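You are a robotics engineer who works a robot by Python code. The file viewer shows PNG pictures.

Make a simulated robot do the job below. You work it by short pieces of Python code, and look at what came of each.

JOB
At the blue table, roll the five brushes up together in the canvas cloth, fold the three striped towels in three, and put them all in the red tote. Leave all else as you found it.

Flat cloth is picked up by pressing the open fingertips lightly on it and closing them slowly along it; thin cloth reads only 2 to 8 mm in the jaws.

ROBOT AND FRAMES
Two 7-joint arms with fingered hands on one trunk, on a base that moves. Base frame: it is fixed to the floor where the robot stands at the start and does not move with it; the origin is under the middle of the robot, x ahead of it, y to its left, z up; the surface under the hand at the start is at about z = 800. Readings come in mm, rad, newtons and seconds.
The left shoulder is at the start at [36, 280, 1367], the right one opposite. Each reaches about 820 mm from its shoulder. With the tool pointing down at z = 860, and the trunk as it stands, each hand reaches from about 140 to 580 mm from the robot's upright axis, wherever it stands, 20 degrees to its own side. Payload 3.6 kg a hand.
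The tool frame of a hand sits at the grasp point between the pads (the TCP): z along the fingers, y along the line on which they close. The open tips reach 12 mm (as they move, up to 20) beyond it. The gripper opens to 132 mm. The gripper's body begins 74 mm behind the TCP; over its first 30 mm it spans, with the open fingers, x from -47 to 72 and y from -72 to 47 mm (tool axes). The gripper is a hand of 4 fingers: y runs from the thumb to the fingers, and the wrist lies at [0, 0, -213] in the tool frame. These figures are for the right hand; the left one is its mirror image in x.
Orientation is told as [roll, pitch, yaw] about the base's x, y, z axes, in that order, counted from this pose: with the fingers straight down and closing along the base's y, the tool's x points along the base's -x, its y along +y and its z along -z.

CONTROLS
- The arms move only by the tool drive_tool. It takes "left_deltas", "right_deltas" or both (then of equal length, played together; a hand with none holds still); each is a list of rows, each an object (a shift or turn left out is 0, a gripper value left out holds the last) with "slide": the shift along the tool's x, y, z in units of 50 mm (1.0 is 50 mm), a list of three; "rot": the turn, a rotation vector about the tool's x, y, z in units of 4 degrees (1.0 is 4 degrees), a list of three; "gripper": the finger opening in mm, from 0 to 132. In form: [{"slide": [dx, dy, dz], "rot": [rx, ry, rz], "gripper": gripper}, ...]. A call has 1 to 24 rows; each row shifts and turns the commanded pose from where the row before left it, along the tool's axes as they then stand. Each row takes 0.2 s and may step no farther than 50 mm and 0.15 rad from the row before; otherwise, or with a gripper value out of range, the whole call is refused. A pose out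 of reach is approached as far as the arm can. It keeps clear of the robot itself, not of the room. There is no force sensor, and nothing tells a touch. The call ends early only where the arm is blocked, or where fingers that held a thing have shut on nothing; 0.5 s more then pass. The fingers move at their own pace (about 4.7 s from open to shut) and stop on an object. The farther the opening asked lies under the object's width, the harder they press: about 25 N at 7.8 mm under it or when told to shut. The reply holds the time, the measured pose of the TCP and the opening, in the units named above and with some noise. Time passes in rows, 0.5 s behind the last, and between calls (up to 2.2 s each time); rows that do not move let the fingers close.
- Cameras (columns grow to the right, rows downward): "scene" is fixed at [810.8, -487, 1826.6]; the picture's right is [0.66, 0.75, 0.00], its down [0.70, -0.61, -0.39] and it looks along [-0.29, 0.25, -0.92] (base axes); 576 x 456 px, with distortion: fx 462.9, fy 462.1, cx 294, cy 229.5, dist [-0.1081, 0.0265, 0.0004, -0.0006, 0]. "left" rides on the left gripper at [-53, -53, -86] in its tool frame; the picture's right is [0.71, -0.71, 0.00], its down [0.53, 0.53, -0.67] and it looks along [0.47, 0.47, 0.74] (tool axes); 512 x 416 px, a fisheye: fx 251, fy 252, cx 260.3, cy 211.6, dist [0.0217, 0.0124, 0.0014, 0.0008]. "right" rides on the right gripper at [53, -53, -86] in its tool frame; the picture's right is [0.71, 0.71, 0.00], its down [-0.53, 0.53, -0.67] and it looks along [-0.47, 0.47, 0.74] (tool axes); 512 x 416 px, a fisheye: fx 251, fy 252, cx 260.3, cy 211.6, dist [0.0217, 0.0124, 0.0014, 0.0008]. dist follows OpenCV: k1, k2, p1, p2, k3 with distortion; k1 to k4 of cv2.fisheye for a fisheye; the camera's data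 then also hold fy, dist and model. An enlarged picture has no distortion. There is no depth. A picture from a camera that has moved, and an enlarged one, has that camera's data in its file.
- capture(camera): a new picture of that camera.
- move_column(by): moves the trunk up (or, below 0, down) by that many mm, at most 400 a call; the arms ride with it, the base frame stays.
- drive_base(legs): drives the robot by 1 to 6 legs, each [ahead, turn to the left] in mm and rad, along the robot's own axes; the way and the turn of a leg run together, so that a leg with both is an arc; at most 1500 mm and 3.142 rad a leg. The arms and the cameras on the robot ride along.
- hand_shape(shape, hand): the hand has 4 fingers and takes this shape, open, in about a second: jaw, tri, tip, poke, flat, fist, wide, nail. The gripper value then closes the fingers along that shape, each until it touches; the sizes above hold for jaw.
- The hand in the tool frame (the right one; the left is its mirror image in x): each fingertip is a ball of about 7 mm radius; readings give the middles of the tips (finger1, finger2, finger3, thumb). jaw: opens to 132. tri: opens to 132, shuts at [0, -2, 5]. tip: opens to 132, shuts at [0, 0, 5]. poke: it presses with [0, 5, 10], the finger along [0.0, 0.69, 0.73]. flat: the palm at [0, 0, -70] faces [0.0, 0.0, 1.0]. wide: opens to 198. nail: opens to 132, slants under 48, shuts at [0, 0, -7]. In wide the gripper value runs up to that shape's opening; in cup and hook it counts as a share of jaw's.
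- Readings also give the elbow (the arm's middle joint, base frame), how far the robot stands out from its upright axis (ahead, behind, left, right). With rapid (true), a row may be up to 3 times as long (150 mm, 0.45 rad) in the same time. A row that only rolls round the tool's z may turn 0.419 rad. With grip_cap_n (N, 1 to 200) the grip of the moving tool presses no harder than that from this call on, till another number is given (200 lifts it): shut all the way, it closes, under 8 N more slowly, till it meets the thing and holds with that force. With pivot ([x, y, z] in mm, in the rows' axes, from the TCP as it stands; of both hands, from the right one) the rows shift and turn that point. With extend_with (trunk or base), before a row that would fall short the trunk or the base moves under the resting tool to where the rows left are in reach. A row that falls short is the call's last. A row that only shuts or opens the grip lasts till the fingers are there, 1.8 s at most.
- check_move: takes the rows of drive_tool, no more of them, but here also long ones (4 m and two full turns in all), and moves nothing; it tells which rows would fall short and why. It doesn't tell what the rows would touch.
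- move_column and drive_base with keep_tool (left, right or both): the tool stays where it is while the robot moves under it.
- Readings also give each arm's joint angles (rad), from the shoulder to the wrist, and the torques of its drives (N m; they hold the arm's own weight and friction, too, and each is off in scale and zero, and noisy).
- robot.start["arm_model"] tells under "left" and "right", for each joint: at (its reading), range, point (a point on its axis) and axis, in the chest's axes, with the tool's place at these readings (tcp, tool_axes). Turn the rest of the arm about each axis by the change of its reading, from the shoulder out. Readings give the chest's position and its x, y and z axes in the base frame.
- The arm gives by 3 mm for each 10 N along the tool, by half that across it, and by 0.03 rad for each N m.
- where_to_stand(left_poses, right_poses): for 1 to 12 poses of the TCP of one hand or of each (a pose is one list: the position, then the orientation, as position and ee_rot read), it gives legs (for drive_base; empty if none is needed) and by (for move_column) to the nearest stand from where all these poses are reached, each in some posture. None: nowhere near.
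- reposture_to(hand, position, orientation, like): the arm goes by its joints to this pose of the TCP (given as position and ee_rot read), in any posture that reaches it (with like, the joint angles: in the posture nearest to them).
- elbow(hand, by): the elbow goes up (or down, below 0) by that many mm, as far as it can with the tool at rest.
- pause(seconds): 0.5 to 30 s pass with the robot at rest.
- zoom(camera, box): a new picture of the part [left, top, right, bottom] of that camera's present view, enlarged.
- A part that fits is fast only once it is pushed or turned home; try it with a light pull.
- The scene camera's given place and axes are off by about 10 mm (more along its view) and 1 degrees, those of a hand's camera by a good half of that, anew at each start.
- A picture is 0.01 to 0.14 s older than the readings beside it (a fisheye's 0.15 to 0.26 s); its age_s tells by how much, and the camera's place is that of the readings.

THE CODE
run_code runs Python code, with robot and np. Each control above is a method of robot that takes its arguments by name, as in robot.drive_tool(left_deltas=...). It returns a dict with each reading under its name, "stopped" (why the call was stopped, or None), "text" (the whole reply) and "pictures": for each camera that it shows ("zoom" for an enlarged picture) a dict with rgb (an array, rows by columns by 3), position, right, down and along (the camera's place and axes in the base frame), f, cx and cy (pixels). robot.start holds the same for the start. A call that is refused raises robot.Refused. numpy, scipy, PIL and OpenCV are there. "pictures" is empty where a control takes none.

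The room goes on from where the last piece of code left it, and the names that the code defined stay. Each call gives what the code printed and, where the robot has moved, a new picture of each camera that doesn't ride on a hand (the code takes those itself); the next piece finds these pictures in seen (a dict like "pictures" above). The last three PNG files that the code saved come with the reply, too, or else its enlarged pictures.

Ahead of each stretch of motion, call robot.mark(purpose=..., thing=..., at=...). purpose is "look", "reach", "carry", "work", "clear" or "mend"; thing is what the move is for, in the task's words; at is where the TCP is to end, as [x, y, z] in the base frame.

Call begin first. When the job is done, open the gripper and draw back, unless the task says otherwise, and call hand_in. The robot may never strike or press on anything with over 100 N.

Request:
begin()

```text
The code runs in /workdir/runs/start0.
time: 0.0
left_position: [418.2, 33.7, 985.6]
left_ee_rot: [0.005, 0.0, 0.0]
left_opening: 131.9
left_shape: jaw
left_fingertips: [[-73.6, -0.1, 5.5], [0.2, 72.7, 5.0], [72.8, -0.4, 5.0], [0.5, -72.7, 4.5]]
left_joint angles: [0.892, 0.23, -0.988, 1.47, -2.271, 1.709, -0.391]
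left_joint torques: [11.56, 0.4, 4.69, 2.85, -0.11, -0.23, 0.07]
left_elbow: [286.9, 290.1, 1180.1]
right_position: [414.7, -374.6, 987.7]
right_ee_rot: [-0.002, -0.002, -0.009]
right_opening: 131.9
right_shape: jaw
right_fingertips: [[72.2, -0.3, 5.7], [-0.8, 72.3, 5.6], [-71.6, 0.1, 5.1], [-0.8, -73.1, 5.3]]
right_joint angles: [0.541, 1.059, -0.735, 1.772, 1.138, -1.494, -0.892]
right_joint torques: [9.35, 6.86, 6.17, 1.36, -0.08, -0.03, 0.09]
right_elbow: [171.9, -531.1, 1235.9]
trunk travel left (down, up): [-636.0, 40.0]
robot x, y, heading: [-2.7, -0.1, -0.001]
stands out: [500.0, 250.0, 360.0, 610.0]
chest position: [1.2, -0.2, 1358.7]
chest axes: [[1.0, 0.0, -0.0013], [0.0, 1.0, 0.0], [0.0013, 0.0, 1.0]]
at 0 s; pictures: scene
```

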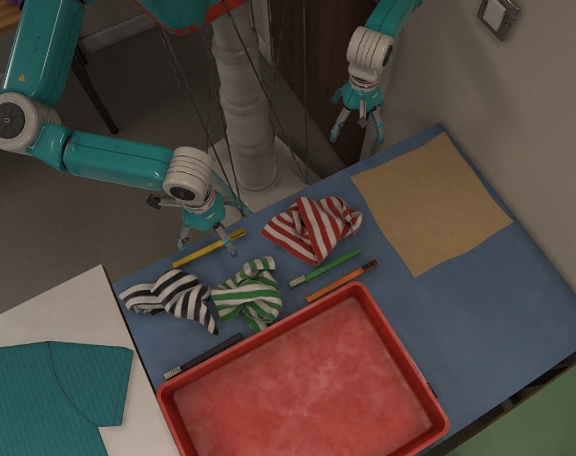

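```python
import json
print(robot.start.keys())
print({k:v for k,v in robot.start['pictures']['scene'].items() if k!='rgb'})
print(robot.start['arm_model'])
from PIL import Image
def save(p,name,scale=1):
    im=Image.fromarray(np.asarray(p['rgb']).astype('uint8'))
    if scale!=1: im=im.resize((int(im.width*scale),int(im.height*scale)),Image.LANCZOS)
    im.save(name)
S0=robot.start['pictures']['scene']
save(S0,'s0.png',2)
L=robot.capture(camera='left'); R=robot.capture(camera='right')
print(L['text']); 
L0=L['pictures']['left'];R0=R['pictures']['right']
print({k:v for k,v in L0.items() if k!='rgb'})
save(L0,'l0.png',2);save(R0,'r0.png',2)
```

```text
dict_keys(['stopped', 'text', 'time', 'left_position', 'left_ee_rot', 'left_opening', 'left_shape', 'left_fingertips', 'left_joint angles', 'left_joint torques', 'left_elbow', 'right_position', 'right_ee_rot', 'right_opening', 'right_shape', 'right_fingertips', 'right_joint angles', 'right_joint torques', 'right_elbow', 'trunk travel left (down, up)', 'robot x, y, heading', 'stands out', 'chest position', 'chest axes', 'pictures', 'arm_model'])
{'position': array([ 810.8, -487. , 1826.6]), 'right': array([0.6565, 0.7543, 0.    ]), 'down': array([ 0.696 , -0.6057, -0.3856]), 'along': array([-0.2909,  0.2532, -0.9227]), 'f': 462.9, 'cx': 294.0, 'cy': 229.5, 'fy': 462.1, 'dist': array([-0.1081,  0.0265,  0.0004, -0.0006,  0.    ]), 'model': 'radial', 'age_s': 0.087}
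{'left': {'at': [0.89169, 0.23056, -0.98751, 1.46992, -2.27085, 1.70955, -0.39165], 'range': [[-1.15192, 2.96706], [-0.40143, 2.56563], [-2.56563, 2.56563], [0.03491, 2.51327], [-2.86234, 2.86234], [-2.00713, 2.00713], [-3.00197, 3.00197]], 'point': [[18.9, 214.6, 1.5], [34.5, 280.5, 8.6], [107.2, 291.6, -49.2], [285.7, 290.3, -178.5], [342.1, 212.1, -184.6], [416.0, 32.7, -158.1], [416.1, 32.9, -213.1]], 'axis': [[0.0002, -0.9554, -0.2955], [0.6274, -0.2299, 0.744], [-0.7768, -0.1189, 0.6184], [-0.5533, -0.3401, -0.7604], [-0.3774, 0.9161, -0.1351], [0.9244, 0.3814, 0.0041], [-0.0026, -0.0045, 1.0]], 'slides': [False, False, False, False, False, False, False], 'tcp': [416.6, 33.6, -371.0], 'tool_axes': [[-1.0, 0.0003, -0.0026], [0.0003, 1.0, 0.0045], [0.0026, 0.0045, -1.0]]}, 'right': {'at': [0.54105, 1.05941, -0.73513, 1.77099, 1.13883, -1.49383, -0.89221], 'range': [[-1.15192, 2.96706], [-0.40143, 2.56563], [-2.56563, 2.56563], [0.03491, 2.51327], [-2.86234, 2.86234], [-2.00713, 2.00713], [-3.00197, 3.00197]], 'point': [[18.9, -214.5, 1.5], [29.2, -281.7, 4.3], [64.2, -360.5, -32.2], [171.4, -530.8, -122.0], [259.2, -495.2, -141.0], [412.3, -374.0, -155.8], [412.5, -374.1, -210.8]], 'axis': [[-0.0002, -0.9553, 0.2956], [-0.8568, -0.1522, -0.4927], [0.3739, -0.8415, -0.3901], [0.3112, -0.2824, 0.9074], [0.782, 0.6187, -0.0756], [0.6208, -0.784, 0.0045], [0.0038, -0.0027, -1.0]], 'slides': [False, False, False, False, False, False, False], 'tcp': [413.1, -374.6, -368.7], 'tool_axes': [[-1.0, 0.0089, -0.0039], [0.0089, 1.0, -0.0027], [0.0038, -0.0027, -1.0]]}}
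taken
{'position': array([ 471.5,  -19.6, 1071.2]), 'right': array([-0.708 , -0.7062, -0.0025]), 'down': array([-0.5255,  0.5245,  0.6699]), 'along': array([-0.4717,  0.4757, -0.7424]), 'f': 251.0, 'cx': 260.3, 'cy': 211.6, 'fy': 252.0, 'dist': array([0.0217, 0.0124, 0.0014, 0.0008]), 'model': 'fisheye', 'age_s': 0.186}
at 0 s; pictures: s0.png, l0.png, r0.png
```

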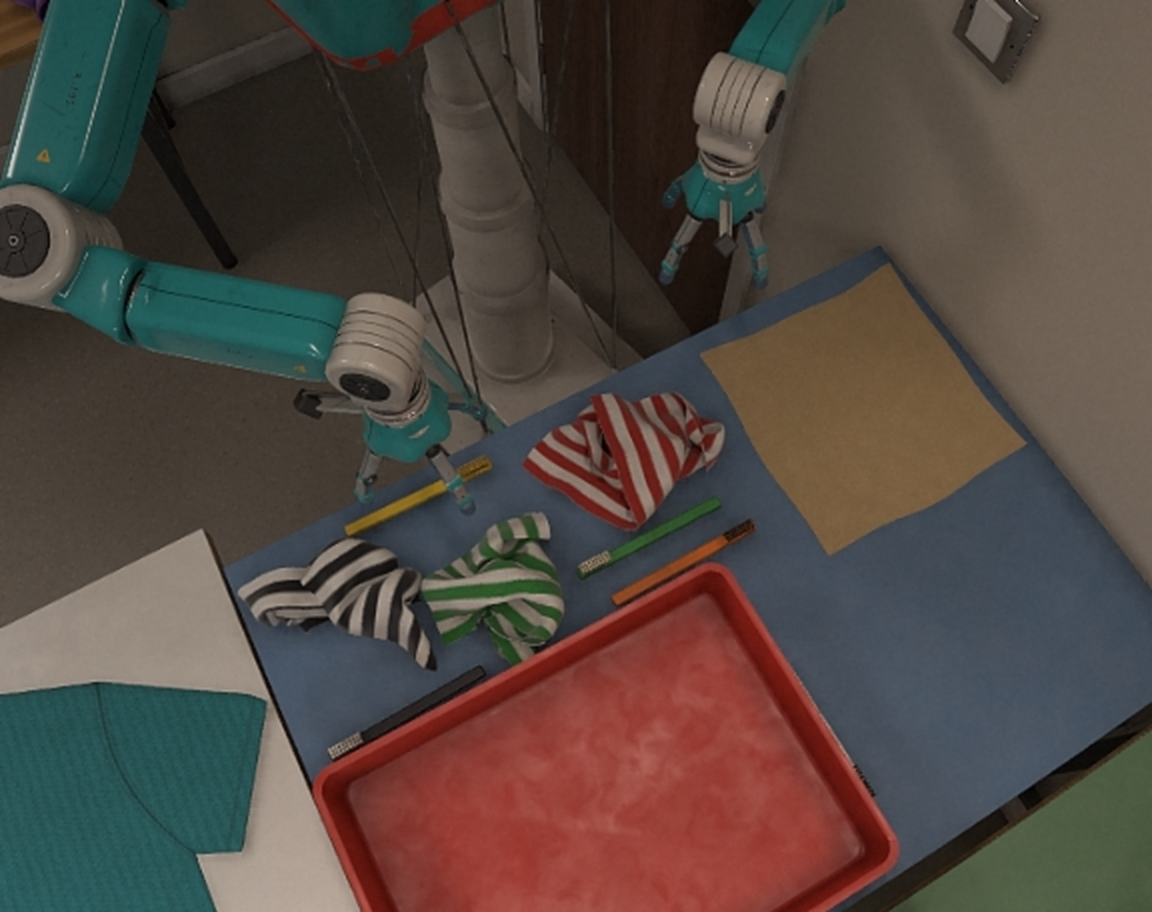

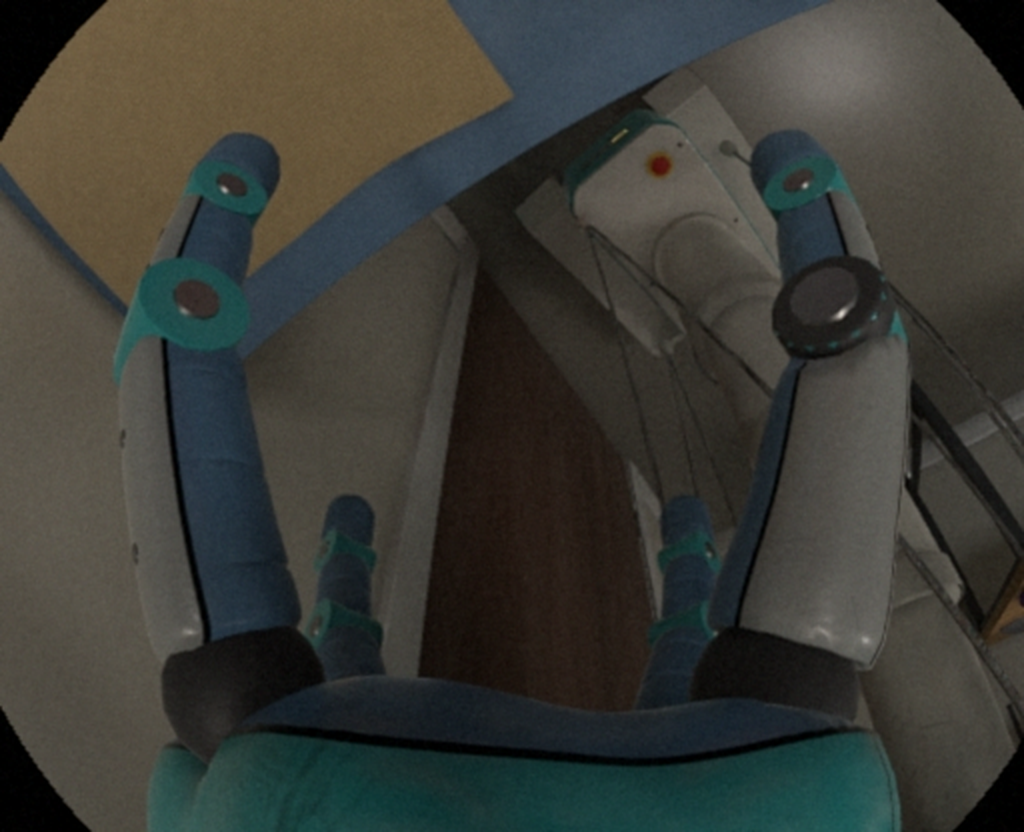

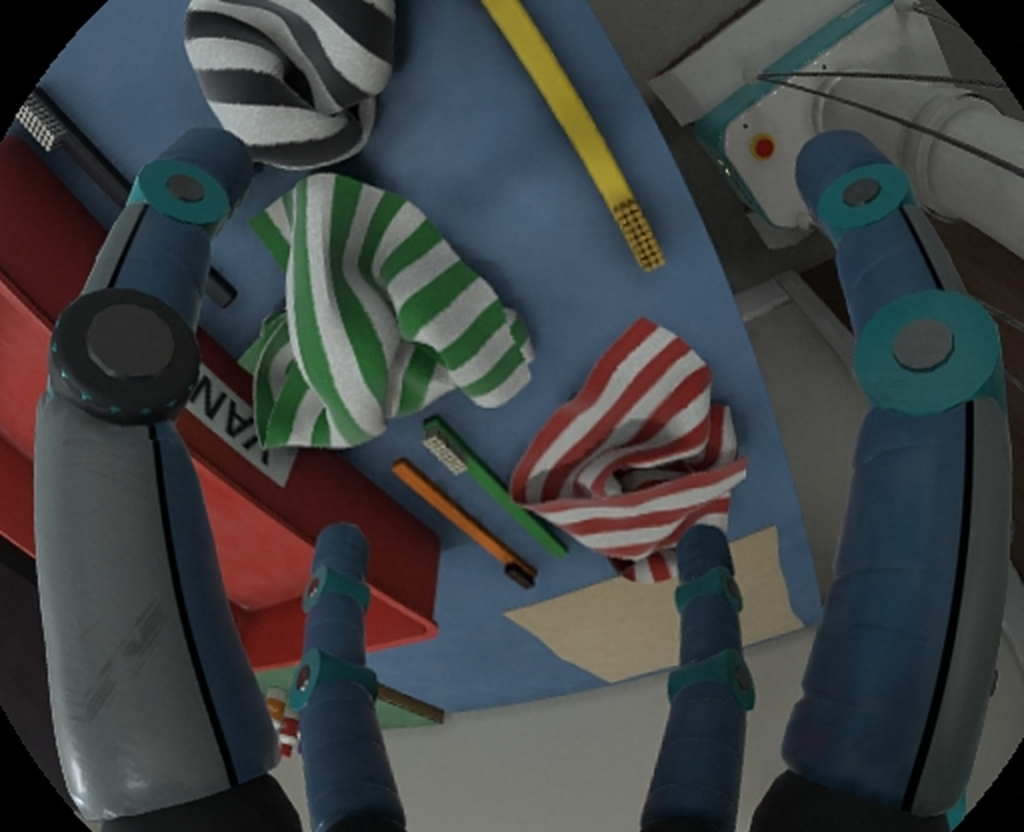

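```python
import cv2
from scipy.spatial.transform import Rotation as Rot
def camR(p): return np.array([p['right'],p['down'],p['along']],float)
def proj(p,P):
    P=np.asarray(P,float); sh=P.shape[:-1]; P=P.reshape(-1,3)
    c=(P-np.array(p['position']))@camR(p).T
    fx=p['f'];fy=p.get('fy',fx);d=p.get('dist',None);m=p.get('model',None)
    if m=='fisheye':
        r=np.hypot(c[:,0],c[:,1]);th=np.arctan2(r,c[:,2])
        td=th*(1+d[0]*th**2+d[1]*th**4+d[2]*th**6+d[3]*th**8)
        x=c[:,0]/np.maximum(r,1e-9)*td;y=c[:,1]/np.maximum(r,1e-9)*td
        bad=th>1.5
    else:
        x=c[:,0]/c[:,2];y=c[:,1]/c[:,2];bad=c[:,2]<=0
        if d is not None and m is not None:
            r2=x*x+y*y;k=1+d[0]*r2+d[1]*r2**2+d[4]*r2**3
            x,y=x*k+2*d[2]*x*y+d[3]*(r2+2*x*x),y*k+d[2]*(r2+2*y*y)+2*d[3]*x*y
    uv=np.stack([fx*x+p['cx'],fy*y+p['cy']],-1);uv[bad]=-1e4
    return uv.reshape(sh+(2,))
def ray(p,u,v):
    fx=p['f'];fy=p.get('fy',fx);d=p.get('dist',None);m=p.get('model',None)
    x=(u-p['cx'])/fx;y=(v-p['cy'])/fy
    if m=='fisheye':
        td=np.hypot(x,y);th=td
        for i in range(20): th=td/(1+d[0]*th**2+d[1]*th**4+d[2]*th**6+d[3]*th**8)
        c=np.array([x/max(td,1e-9)*np.sin(th),y/max(td,1e-9)*np.sin(th),np.cos(th)])
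    else:
        if d is not None and m is not None:
            x0,y0=x,y
            for i in range(20):
                r2=x*x+y*y;k=1+d[0]*r2+d[1]*r2**2+d[4]*r2**3
                x,y=(x0-2*d[2]*x*y-d[3]*(r2+2*x*x))/k,(y0-d[2]*(r2+2*y*y)-2*d[3]*x*y)/k
        c=np.array([x,y,1.]);c/=np.linalg.norm(c)
    return camR(p).T@c
def onz(p,u,v,z=800):
    r=ray(p,u,v);o=np.array(p['position'],float)
    return o+r*(z-o[2])/r[2]
def tri(*obs):
    A=np.zeros((3,3));b=np.zeros(3);rs=[]
    for p,u,v in obs:
        r=ray(p,u,v);M=np.eye(3)-np.outer(r,r);A+=M;b+=M@np.array(p['position']);rs.append((M,np.array(p['position'])))
    X=np.linalg.solve(A,b)
    return X,[round(float(np.linalg.norm(M@(X-o))),1) for M,o in rs]
def top(p,name,xr=(300,1100),yr=(-750,300),z=800,s=1.1,grid=50,gain=1.4,marks=[]):
    # picture: up = +x, left = +y
    H=int((xr[1]-xr[0])*s);W=int((yr[1]-yr[0])*s)
    xs=xr[1]-(np.arange(H)+.5)/s;ys=yr[1]-(np.arange(W)+.5)/s
    X,Y=np.meshgrid(xs,ys,indexing='ij')
    uv=proj(p,np.stack([X,Y,np.full_like(X,z)],-1)).astype('float32')
    im=cv2.remap(np.asarray(p['rgb']).astype('uint8'),uv[...,0],uv[...,1],cv2.INTER_CUBIC)
    im=np.clip(im*float(gain),0,255).astype('uint8').copy()
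    if grid:
        ov=im.copy()
        for x in range(int(np.ceil(xr[0]/grid)*grid),xr[1]+1,grid):
            r=int((xr[1]-x)*s);cv2.line(ov,(0,r),(W,r),(255,255,255),1)
        for y in range(int(np.ceil(yr[0]/grid)*grid),yr[1]+1,grid):
            c=int((yr[1]-y)*s);cv2.line(ov,(c,0),(c,H),(255,255,255),1)
        im=cv2.addWeighted(ov,.25,im,.75,0)
        for x in range(int(np.ceil(xr[0]/grid)*grid),xr[1]+1,grid):
            r=int((xr[1]-x)*s);cv2.putText(im,str(x),(2,r-2),0,.4,(255,255,0),1)
        for y in range(int(np.ceil(yr[0]/grid)*grid),yr[1]+1,grid):
            c=int((yr[1]-y)*s);cv2.putText(im,str(y),(c+2,12),0,.4,(255,255,0),1)
    for m in marks:
        cv2.circle(im,(int((yr[1]-m[1])*s),int((xr[1]-m[0])*s)),4,(255,0,255),1)
    if name: Image.fromarray(im).save(name)
    return im
top(S0,'t0.png')
Z=robot.zoom(camera='scene',box=[370,310,490,430]);print({k:v for k,v in Z['pictures']['zoom'].items() if k!='rgb'},Z['pictures']['zoom']['rgb'].shape)
save(Z['pictures']['zoom'],'z1.png',1.5)
Z2=robot.zoom(camera='scene',box=[110,170,400,400]);save(Z2['pictures']['zoom'],'z2.png',2)
```

```text
{'position': array([ 810.8, -487. , 1826.6]), 'right': array([0.6565, 0.7543, 0.    ]), 'down': array([ 0.696 , -0.6057, -0.3856]), 'along': array([-0.2909,  0.2532, -0.9227]), 'f': 1646.3, 'cx': -211.1, 'cy': -288.7, 'age_s': 0.087} (454, 576, 3)
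at 0 s; pictures: t0.png, z1.png, z2.png
```

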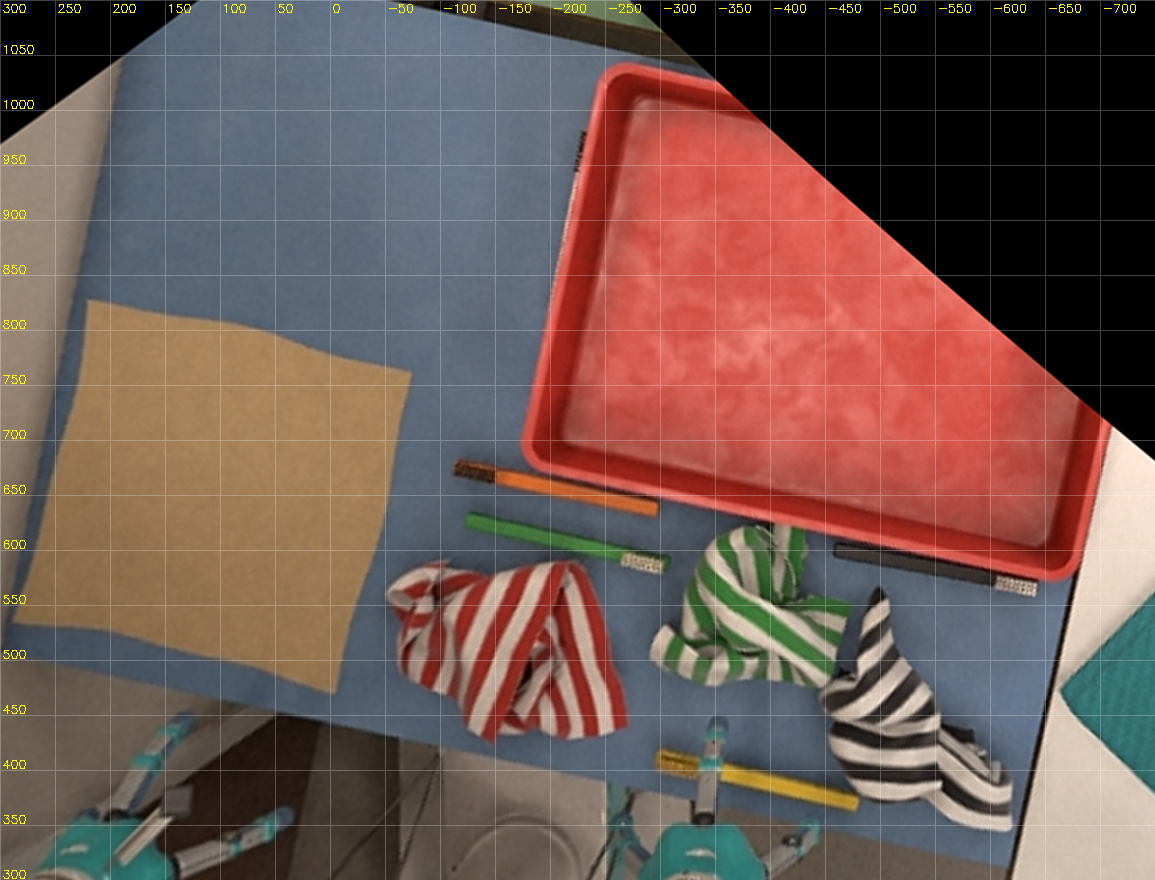

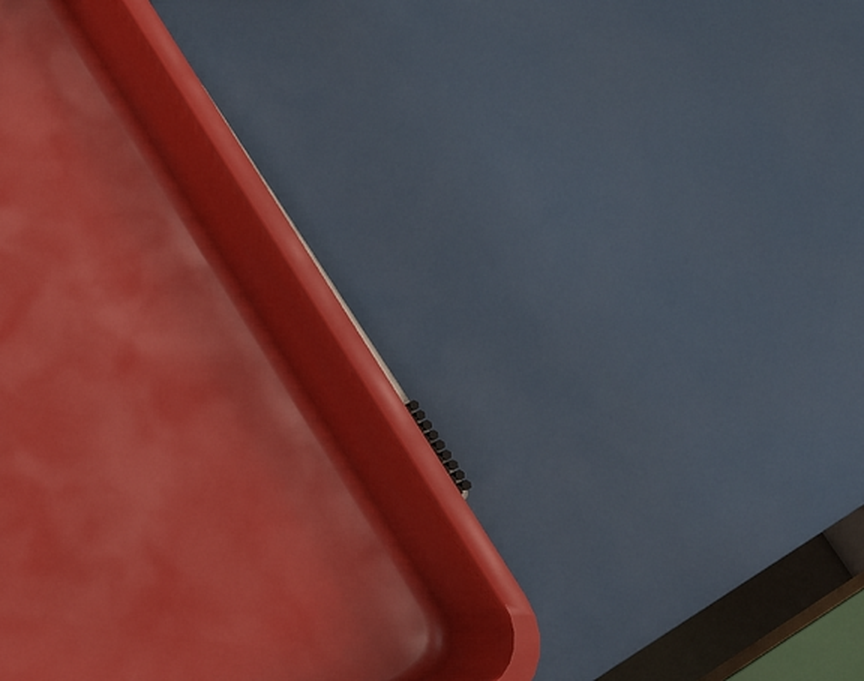

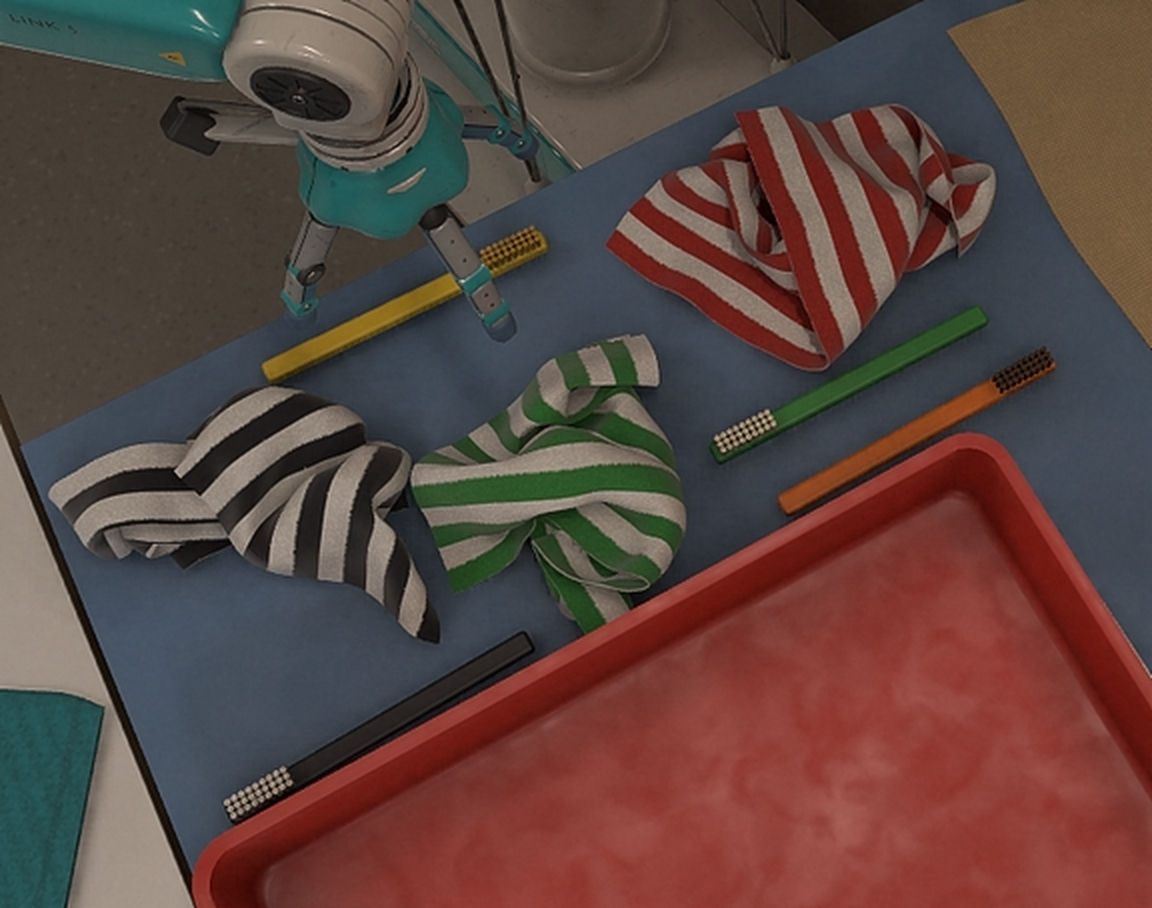

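```python
R0m=np.diag([-1.,1,-1])
def toolR(rpy): return Rot.from_euler('xyz',rpy).as_matrix()@R0m
def tips(r,h):
    return np.array(r[h+'_position'])+np.array(r[h+'_fingertips'])@toolR(r[h+'_ee_rot']).T
def zoom(cam,box,name=None,scale=1.5,gain=1.3,marks=None):
    p=robot.zoom(camera=cam,box=[int(b) for b in box])['pictures']['zoom']
    if name: show(p,name,scale,gain,marks)
    return p
def show(p,name,scale=1.5,gain=1.3,marks=None,ticks=50):
    im=np.asarray(p['rgb']).astype('uint8')
    im=cv2.resize(im,None,fx=scale,fy=scale,interpolation=cv2.INTER_CUBIC)
    im=np.clip(im*float(gain),0,255).astype('uint8').copy()
    if marks is not None:
        for i,uv in enumerate(proj(p,np.array(marks))):
            c=(int((uv[0]+.5)*scale),int((uv[1]+.5)*scale))
            if abs(c[0])<5000 and abs(c[1])<5000:
                cv2.circle(im,c,3,(255,0,255),1);cv2.putText(im,str(i),(c[0]+4,c[1]-4),0,.4,(255,0,255),1)
    Image.fromarray(im).save(name)
st=robot.start
print(tips(st,'left'),tips(st,'right'))
ZL=zoom('scene',[310,70,410,150],'a.png',2,1.6,tips(st,'left'))
ZR=zoom('scene',[160,185,260,265],'b.png',2,1.6,tips(st,'right'))
print(ZL['rgb'].shape)
show(R0,'c.png',2,1.3,tips(st,'right'))
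```

```text
[[491.8         33.62750114 980.09956875]
 [418.         106.42409115 980.96356099]
 [345.4         33.3250049  980.59806251]
 [417.7        -38.97659135 980.73655776]] [[ 342.51166423 -374.26169944  981.85622289]
 [ 416.16204382 -302.32157555  981.95702278]
 [ 486.30796517 -375.15468564  982.74302031]
 [ 414.85228795 -447.71478549  982.54782081]]
(454, 576, 3)
at 0 s; pictures: a.png, b.png, c.png
```

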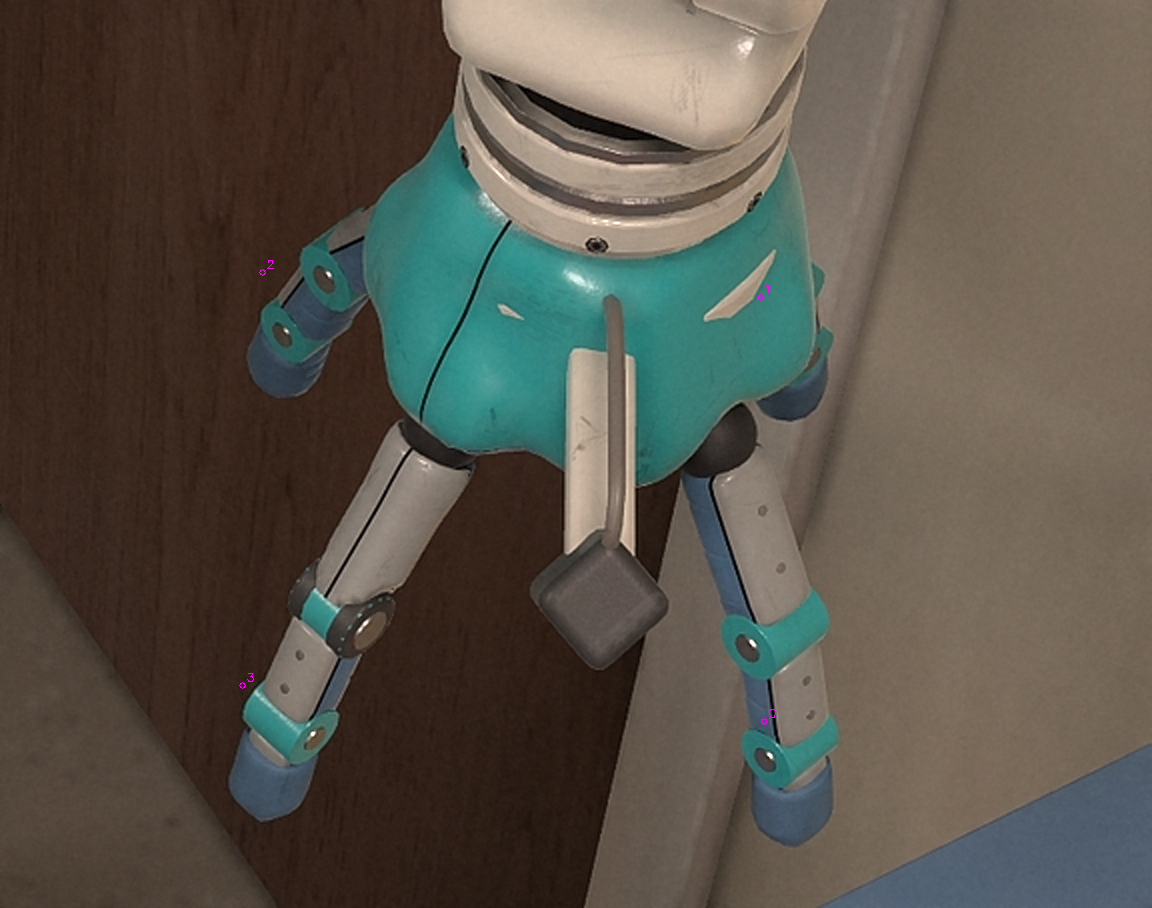

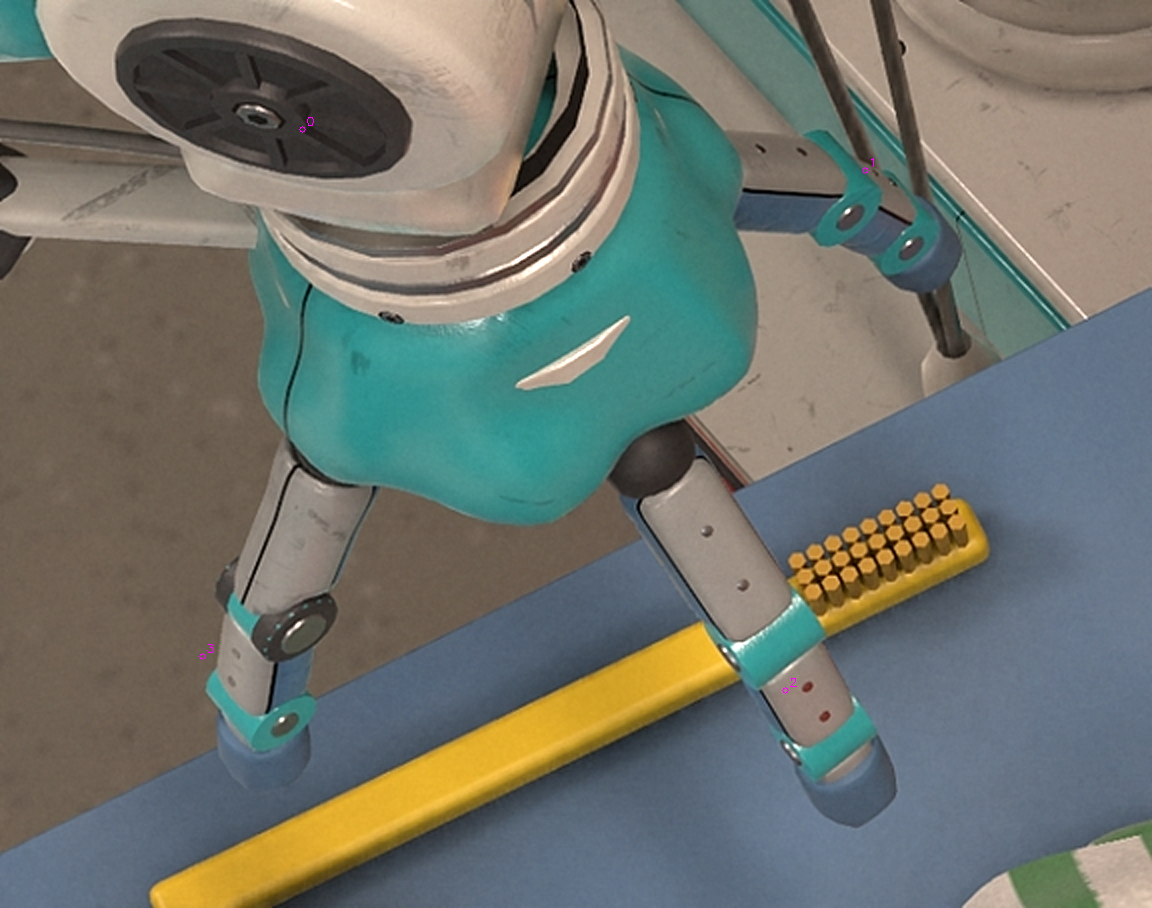

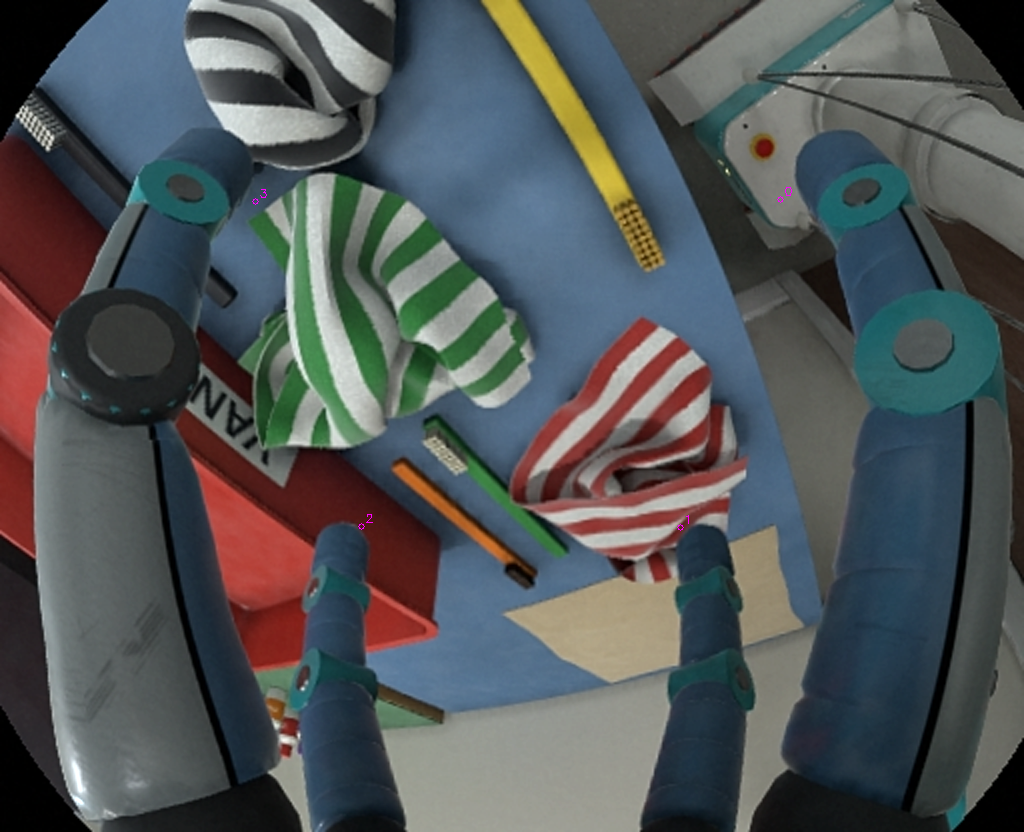

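```python
ZR1=zoom('right',[180,190,340,320],'a.png',2,1.3)
print({k:v for k,v in ZR1.items() if k!='rgb'},{k:v for k,v in R0.items() if k!='rgb'})
ZS1=zoom('scene',[270,225,390,320],'b.png',2,1.5)
ZR2=zoom('right',[0,0,360,290],'c.png',2,1.3)
print({k:v for k,v in ZR2.items() if k!='rgb'})
```

```text
{'position': array([ 361.1, -426.6, 1074.1]), 'right': array([-0.7002,  0.714 , -0.0038]), 'down': array([0.5302, 0.5235, 0.6669]), 'along': array([ 0.4782,  0.465 , -0.7451]), 'f': 730.9, 'cx': 256.9, 'cy': 115.5, 'age_s': 0.253} {'position': array([ 361.1, -426.6, 1074.1]), 'right': array([-0.7002,  0.714 , -0.0038]), 'down': array([0.5302, 0.5235, 0.6669]), 'along': array([ 0.4782,  0.465 , -0.7451]), 'f': 251.0, 'cx': 260.3, 'cy': 211.6, 'fy': 252.0, 'dist': array([0.0217, 0.0124, 0.0014, 0.0008]), 'model': 'fisheye', 'age_s': 0.253}
{'position': array([ 361.1, -426.6, 1074.1]), 'right': array([-0.7002,  0.714 , -0.0038]), 'down': array([0.5302, 0.5235, 0.6669]), 'along': array([ 0.4782,  0.465 , -0.7451]), 'f': 190.4, 'cx': 408.3, 'cy': 408.3, 'age_s': 0.253}
at 0 s; pictures: a.png, b.png, c.png
```

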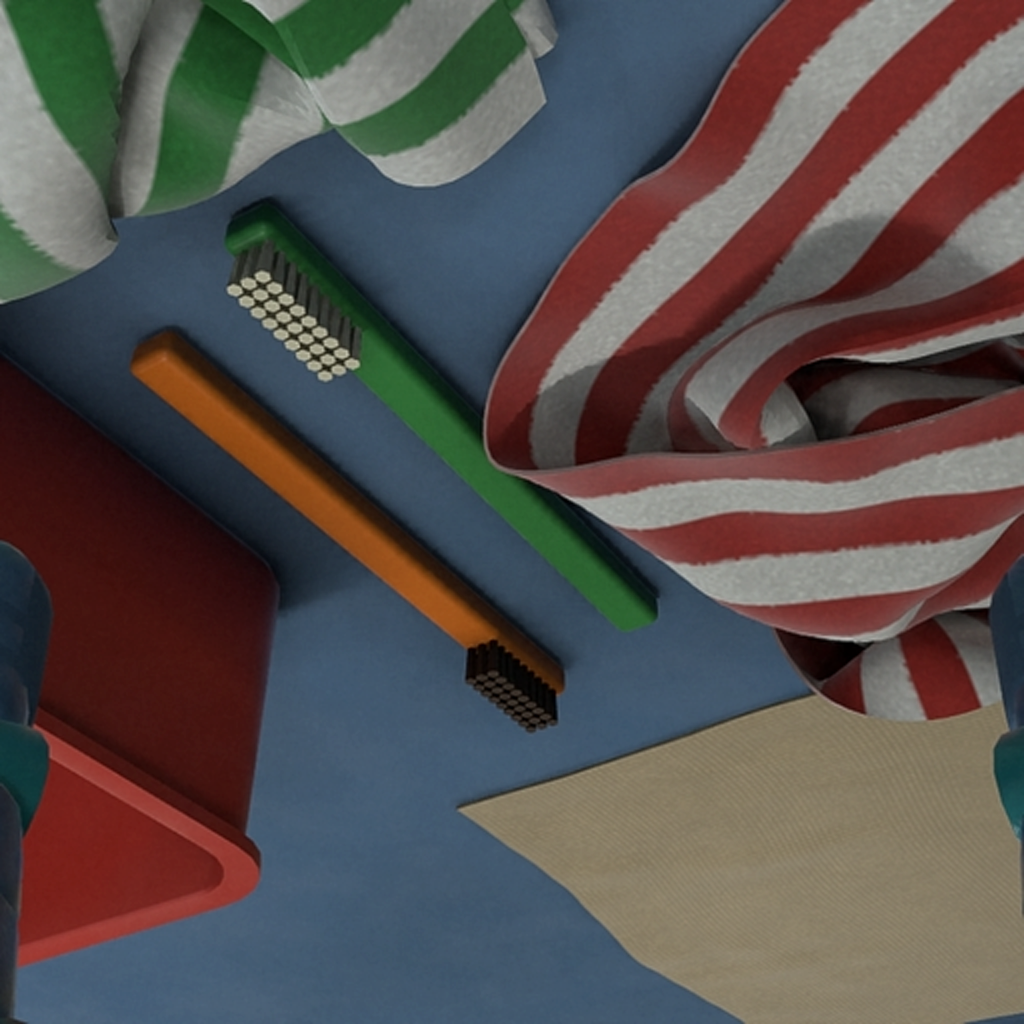

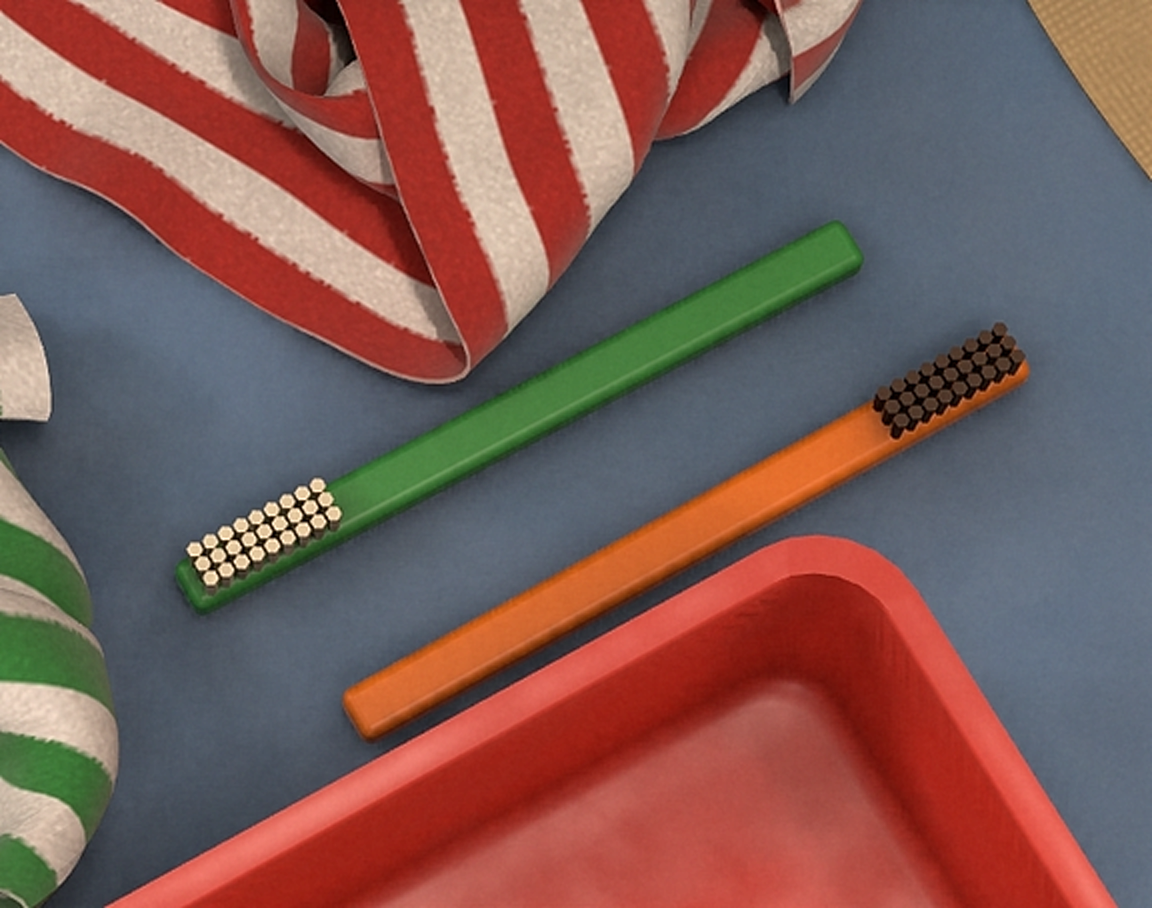

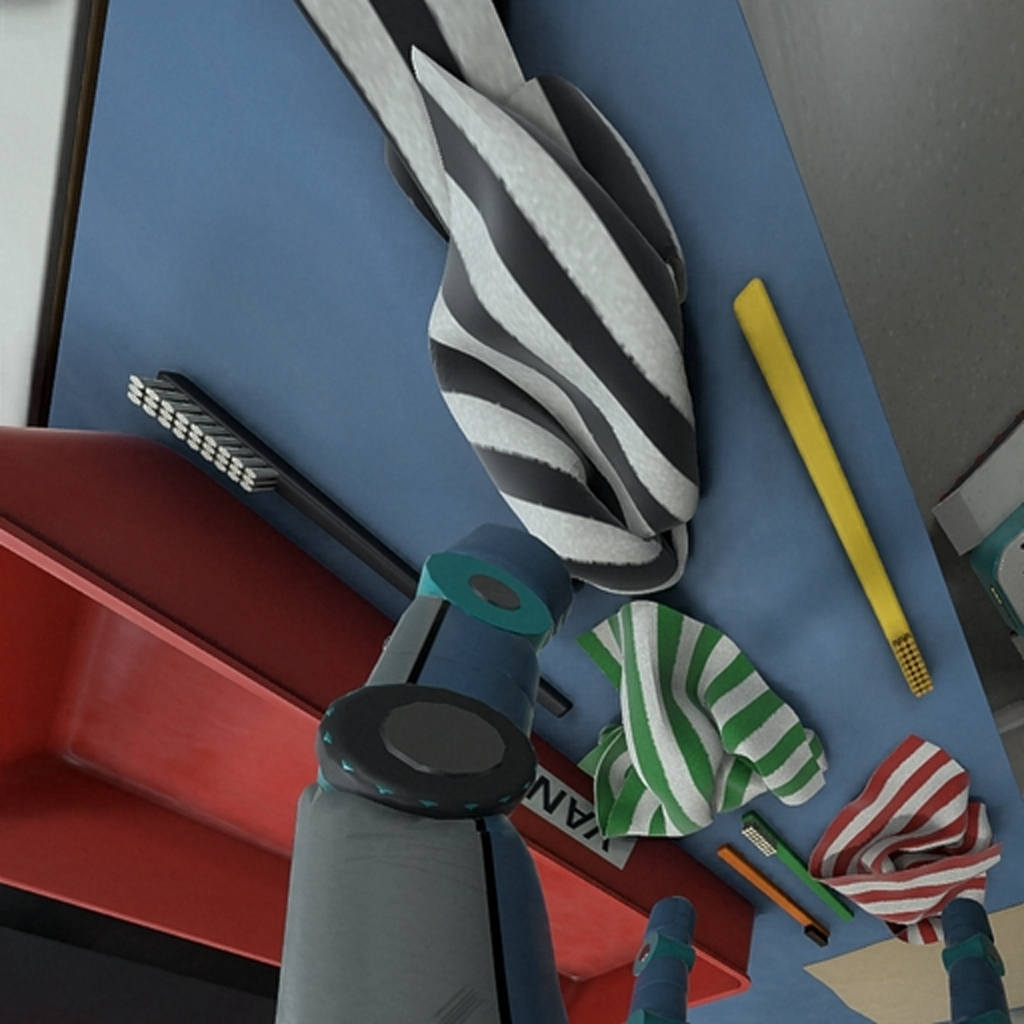

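```python
from scipy.optimize import least_squares
COR={'scene':np.zeros(6),'left':np.zeros(6),'right':np.zeros(6)}
def fix(p,cam,c=None):
    c=COR[cam] if c is None else c
    q=dict(p);Rm=camR(p);U,_,Vt=np.linalg.svd(Rm);Rm=U@Vt
    q['position']=np.array(p['position'])+Rm.T@c[:3]
    R2=Rot.from_rotvec(c[3:]).as_matrix()@Rm
    q['right'],q['down'],q['along']=R2
    return q
def h2(u,v,s=2): return ((u+.5)/s-.5,(v+.5)/s-.5)
Z2p=Z2['pictures']['zoom']
tl=tips(st,'left');tr=tips(st,'right')
known=[('scene',ZL,h2(792,806),tl[0],2.5),('scene',ZL,h2(793,385),tl[1],2.5),('scene',ZL,h2(285,360),tl[2],2.5),('scene',ZL,h2(270,780),tl[3],2.5),
('scene',ZR,h2(925,255),tr[1],2.5),('scene',ZR,h2(850,785),tr[2],2.5),('scene',ZR,h2(263,752),tr[3],2.5),
('right',R0,h2(207,168),tr[3],1),('right',R0,h2(840,170),tr[0],1),('right',R0,h2(342,548),tr[2],1),('right',R0,h2(703,550),tr[1],1),
('left',L0,h2(238,170),tl[0],1),('left',L0,h2(793,168),tl[3],1),('left',L0,h2(349,519),tl[1],1),('left',L0,h2(686,520),tl[2],1)]
# (height class, observations)
pts=[(2,[('right',ZR1,h2(248,284)),('scene',ZS1,h2(202,564))]),
(2,[('right',ZR1,h2(338,370)),('scene',ZS1,h2(326,499))]),
(2,[('right',ZR1,h2(541,724)),('scene',ZS1,h2(1009,342))]),
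(1,[('right',ZR1,h2(148,356)),('scene',ZS1,h2(357,709))]),
(1,[('right',ZR1,h2(637,626)),('scene',ZS1,h2(848,240))]),
(0,[('right',ZR1,h2(457,807)),('scene',S0,h2(829,555))]),
(0,[('right',R0,h2(775,526)),('scene',S0,h2(700,353)),('left',L0,h2(514,96))]),
(0,[('right',R0,h2(613,682)),('scene',S0,h2(1027,445))]),
(0,[('right',R0,h2(803,626)),('scene',S0,h2(889,263))]),
(1,[('right',ZR2,h2(745,291)),('scene',Z2p,h2(265,368))]),
(2,[('right',ZR2,h2(135,389)),('scene',Z2p,h2(232,808))]),
(2,[('right',ZR2,h2(248,478)),('scene',Z2p,h2(285,777))]),
(1,[('right',ZR2,h2(565,711)),('scene',Z2p,h2(530,640))]),
(2,[('right',ZR2,h2(921,688)),('scene',Z2p,h2(537,235))])]
def perp(p,uv,X):
    r=ray(p,*uv);d=X-p['position'];e=d-r*(d@r);return e
def res(x):
    C={'scene':x[:6],'left':x[6:12],'right':x[12:18]};hs=x[18:21];o=[]
    for cam,p,uv,X,sg in known: o+=list(perp(fix(p,cam,C[cam]),uv,X)/sg)
    for i,(k,ob) in enumerate(pts):
        X=np.array([x[21+2*i],x[22+2*i],hs[k]])
        for cam,p,uv in ob: o+=list(perp(fix(p,cam,C[cam]),uv,X)/1.5)
    o+=list(x[:6]/[10,10,20,.017,.017,.017])+list(x[6:12]/[6,6,12,.01,.01,.01])+list(x[12:18]/[6,6,12,.01,.01,.01])
    return np.array(o)
x0=np.r_[np.zeros(18),800,808,820,np.concatenate([onz(ob[1][1],*ob[1][2])[:2] for k,ob in pts])]
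sol=least_squares(res,x0,x_scale='jac');x=sol.x
np.set_printoptions(precision=3,suppress=True,linewidth=150)
print(x[:18].reshape(3,6),x[18:21],sol.cost);print(x[21:].reshape(-1,2));print(np.round(np.linalg.norm(sol.fun[:-18].reshape(-1,3),axis=1),1))
COR={'scene':x[:6],'left':x[6:12],'right':x[12:18]}
```

```text
[[ -5.699 -13.106 -10.719  -0.002   0.003  -0.004]
 [  2.103   4.543   5.706  -0.002   0.003   0.002]
 [ -2.058  -3.062  18.899   0.005  -0.011   0.005]] [801.755 809.443 821.656] 13.79592741432763
[[ 573.522 -301.24 ]
 [ 581.024 -268.189]
 [ 661.406 -116.024]
 [ 622.266 -295.687]
 [ 614.475 -122.382]
 [ 748.335  -69.621]
 [ 452.63     4.514]
 [ 815.654  226.687]
 [ 521.464  296.832]
 [ 351.563 -477.538]
 [ 551.908 -638.498]
 [ 557.904 -606.372]
 [ 584.727 -457.978]
 [ 395.505 -300.032]]
[0.1 0.6 0.6 0.9 0.6 0.9 0.5 0.2 0.5 0.2 1.  0.5 0.7 0.4 0.2 0.5 0.4 0.4 0.3 0.2 0.2 0.4 0.4 0.7 0.4 0.5 0.5 1.3 0.6 0.6 1.5 1.3 0.8 0.8 0.7 0.8 0.1
 0.1 0.4 0.4 1.  0.8 0.9 0.8]
at 0 s; pictures: none, as the robot has not moved
```

```python
def cap(cam): return fix(robot.capture(camera=cam)['pictures'][cam],cam)
def zoom(cam,box,name=None,scale=2,gain=1.4,marks=None):
    p=fix(robot.zoom(camera=cam,box=[int(b) for b in box])['pictures']['zoom'],cam)
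    if name: show(p,name,scale,gain,marks)
    return p
S=fix(S0,'scene');Lc=fix(L0,'left');Rc=fix(R0,'right');zr1=fix(ZR1,'right');zs1=fix(ZS1,'scene');zr2=fix(ZR2,'right')
ZT=801
for n,uv in [('NL',(881,245)),('NR',(224,567)),('left edge',(1150,590)),('far edge1',(1150,702)),('far2',(868,888))]:
    print(n,onz(S,*h2(*uv),ZT))
print('wall floor',[onz(Lc,*h2(*uv),0) for uv in [(447,205),(480,255),(480,272),(630,465)]])
print('rim corner',tri((zr1,*h2(259,868)),(zs1,*h2(845,540))))
print('rim inner corner',tri((zr1,*h2(222,875)),(zs1,*h2(833,577))))
print('tote bottom',[onz(zr1,*h2(*uv),ZT) for uv in [(0,352),(265,562),(279,590)]],[onz(zr2,*h2(*uv),ZT) for uv in [(170,445),(390,620),(750,905)]])
top(S,'t0.png',z=ZT)
top(Lc,'t1.png',z=0,xr=(-600,700),yr=(-500,700),s=.7,grid=100,gain=2)
zoom('left',[200,30,400,260],'a.png',2,2.2)
```

```text
NL [493.063 312.38  801.   ]
NR [ 288.631 -616.477  801.   ]
left edge [1039.21   192.098  801.   ]
far edge1 [1119.293   83.532  801.   ]
far2 [1029.535 -301.89   801.   ]
wall floor [array([351.892, 334.45 ,   0.   ]), array([218.591, 372.962,   0.   ]), array([189.586, 404.588,   0.   ]), array([-572.687,  549.923,    0.   ])]
rim corner (array([ 679.734, -202.009,  888.99 ]), [0.7, 0.7])
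rim inner corner (array([ 684.251, -210.426,  891.824]), [0.2, 0.2])
tote bottom [array([ 656.24 , -319.784,  801.   ]), array([ 679.918, -214.736,  801.   ]), array([ 688.264, -202.666,  801.   ])] [array([ 583.862, -648.233,  801.   ]), array([ 604.763, -559.566,  801.   ]), array([ 684.435, -214.283,  801.   ])]
at 0 s; pictures: t0.png, t1.png, a.png
```

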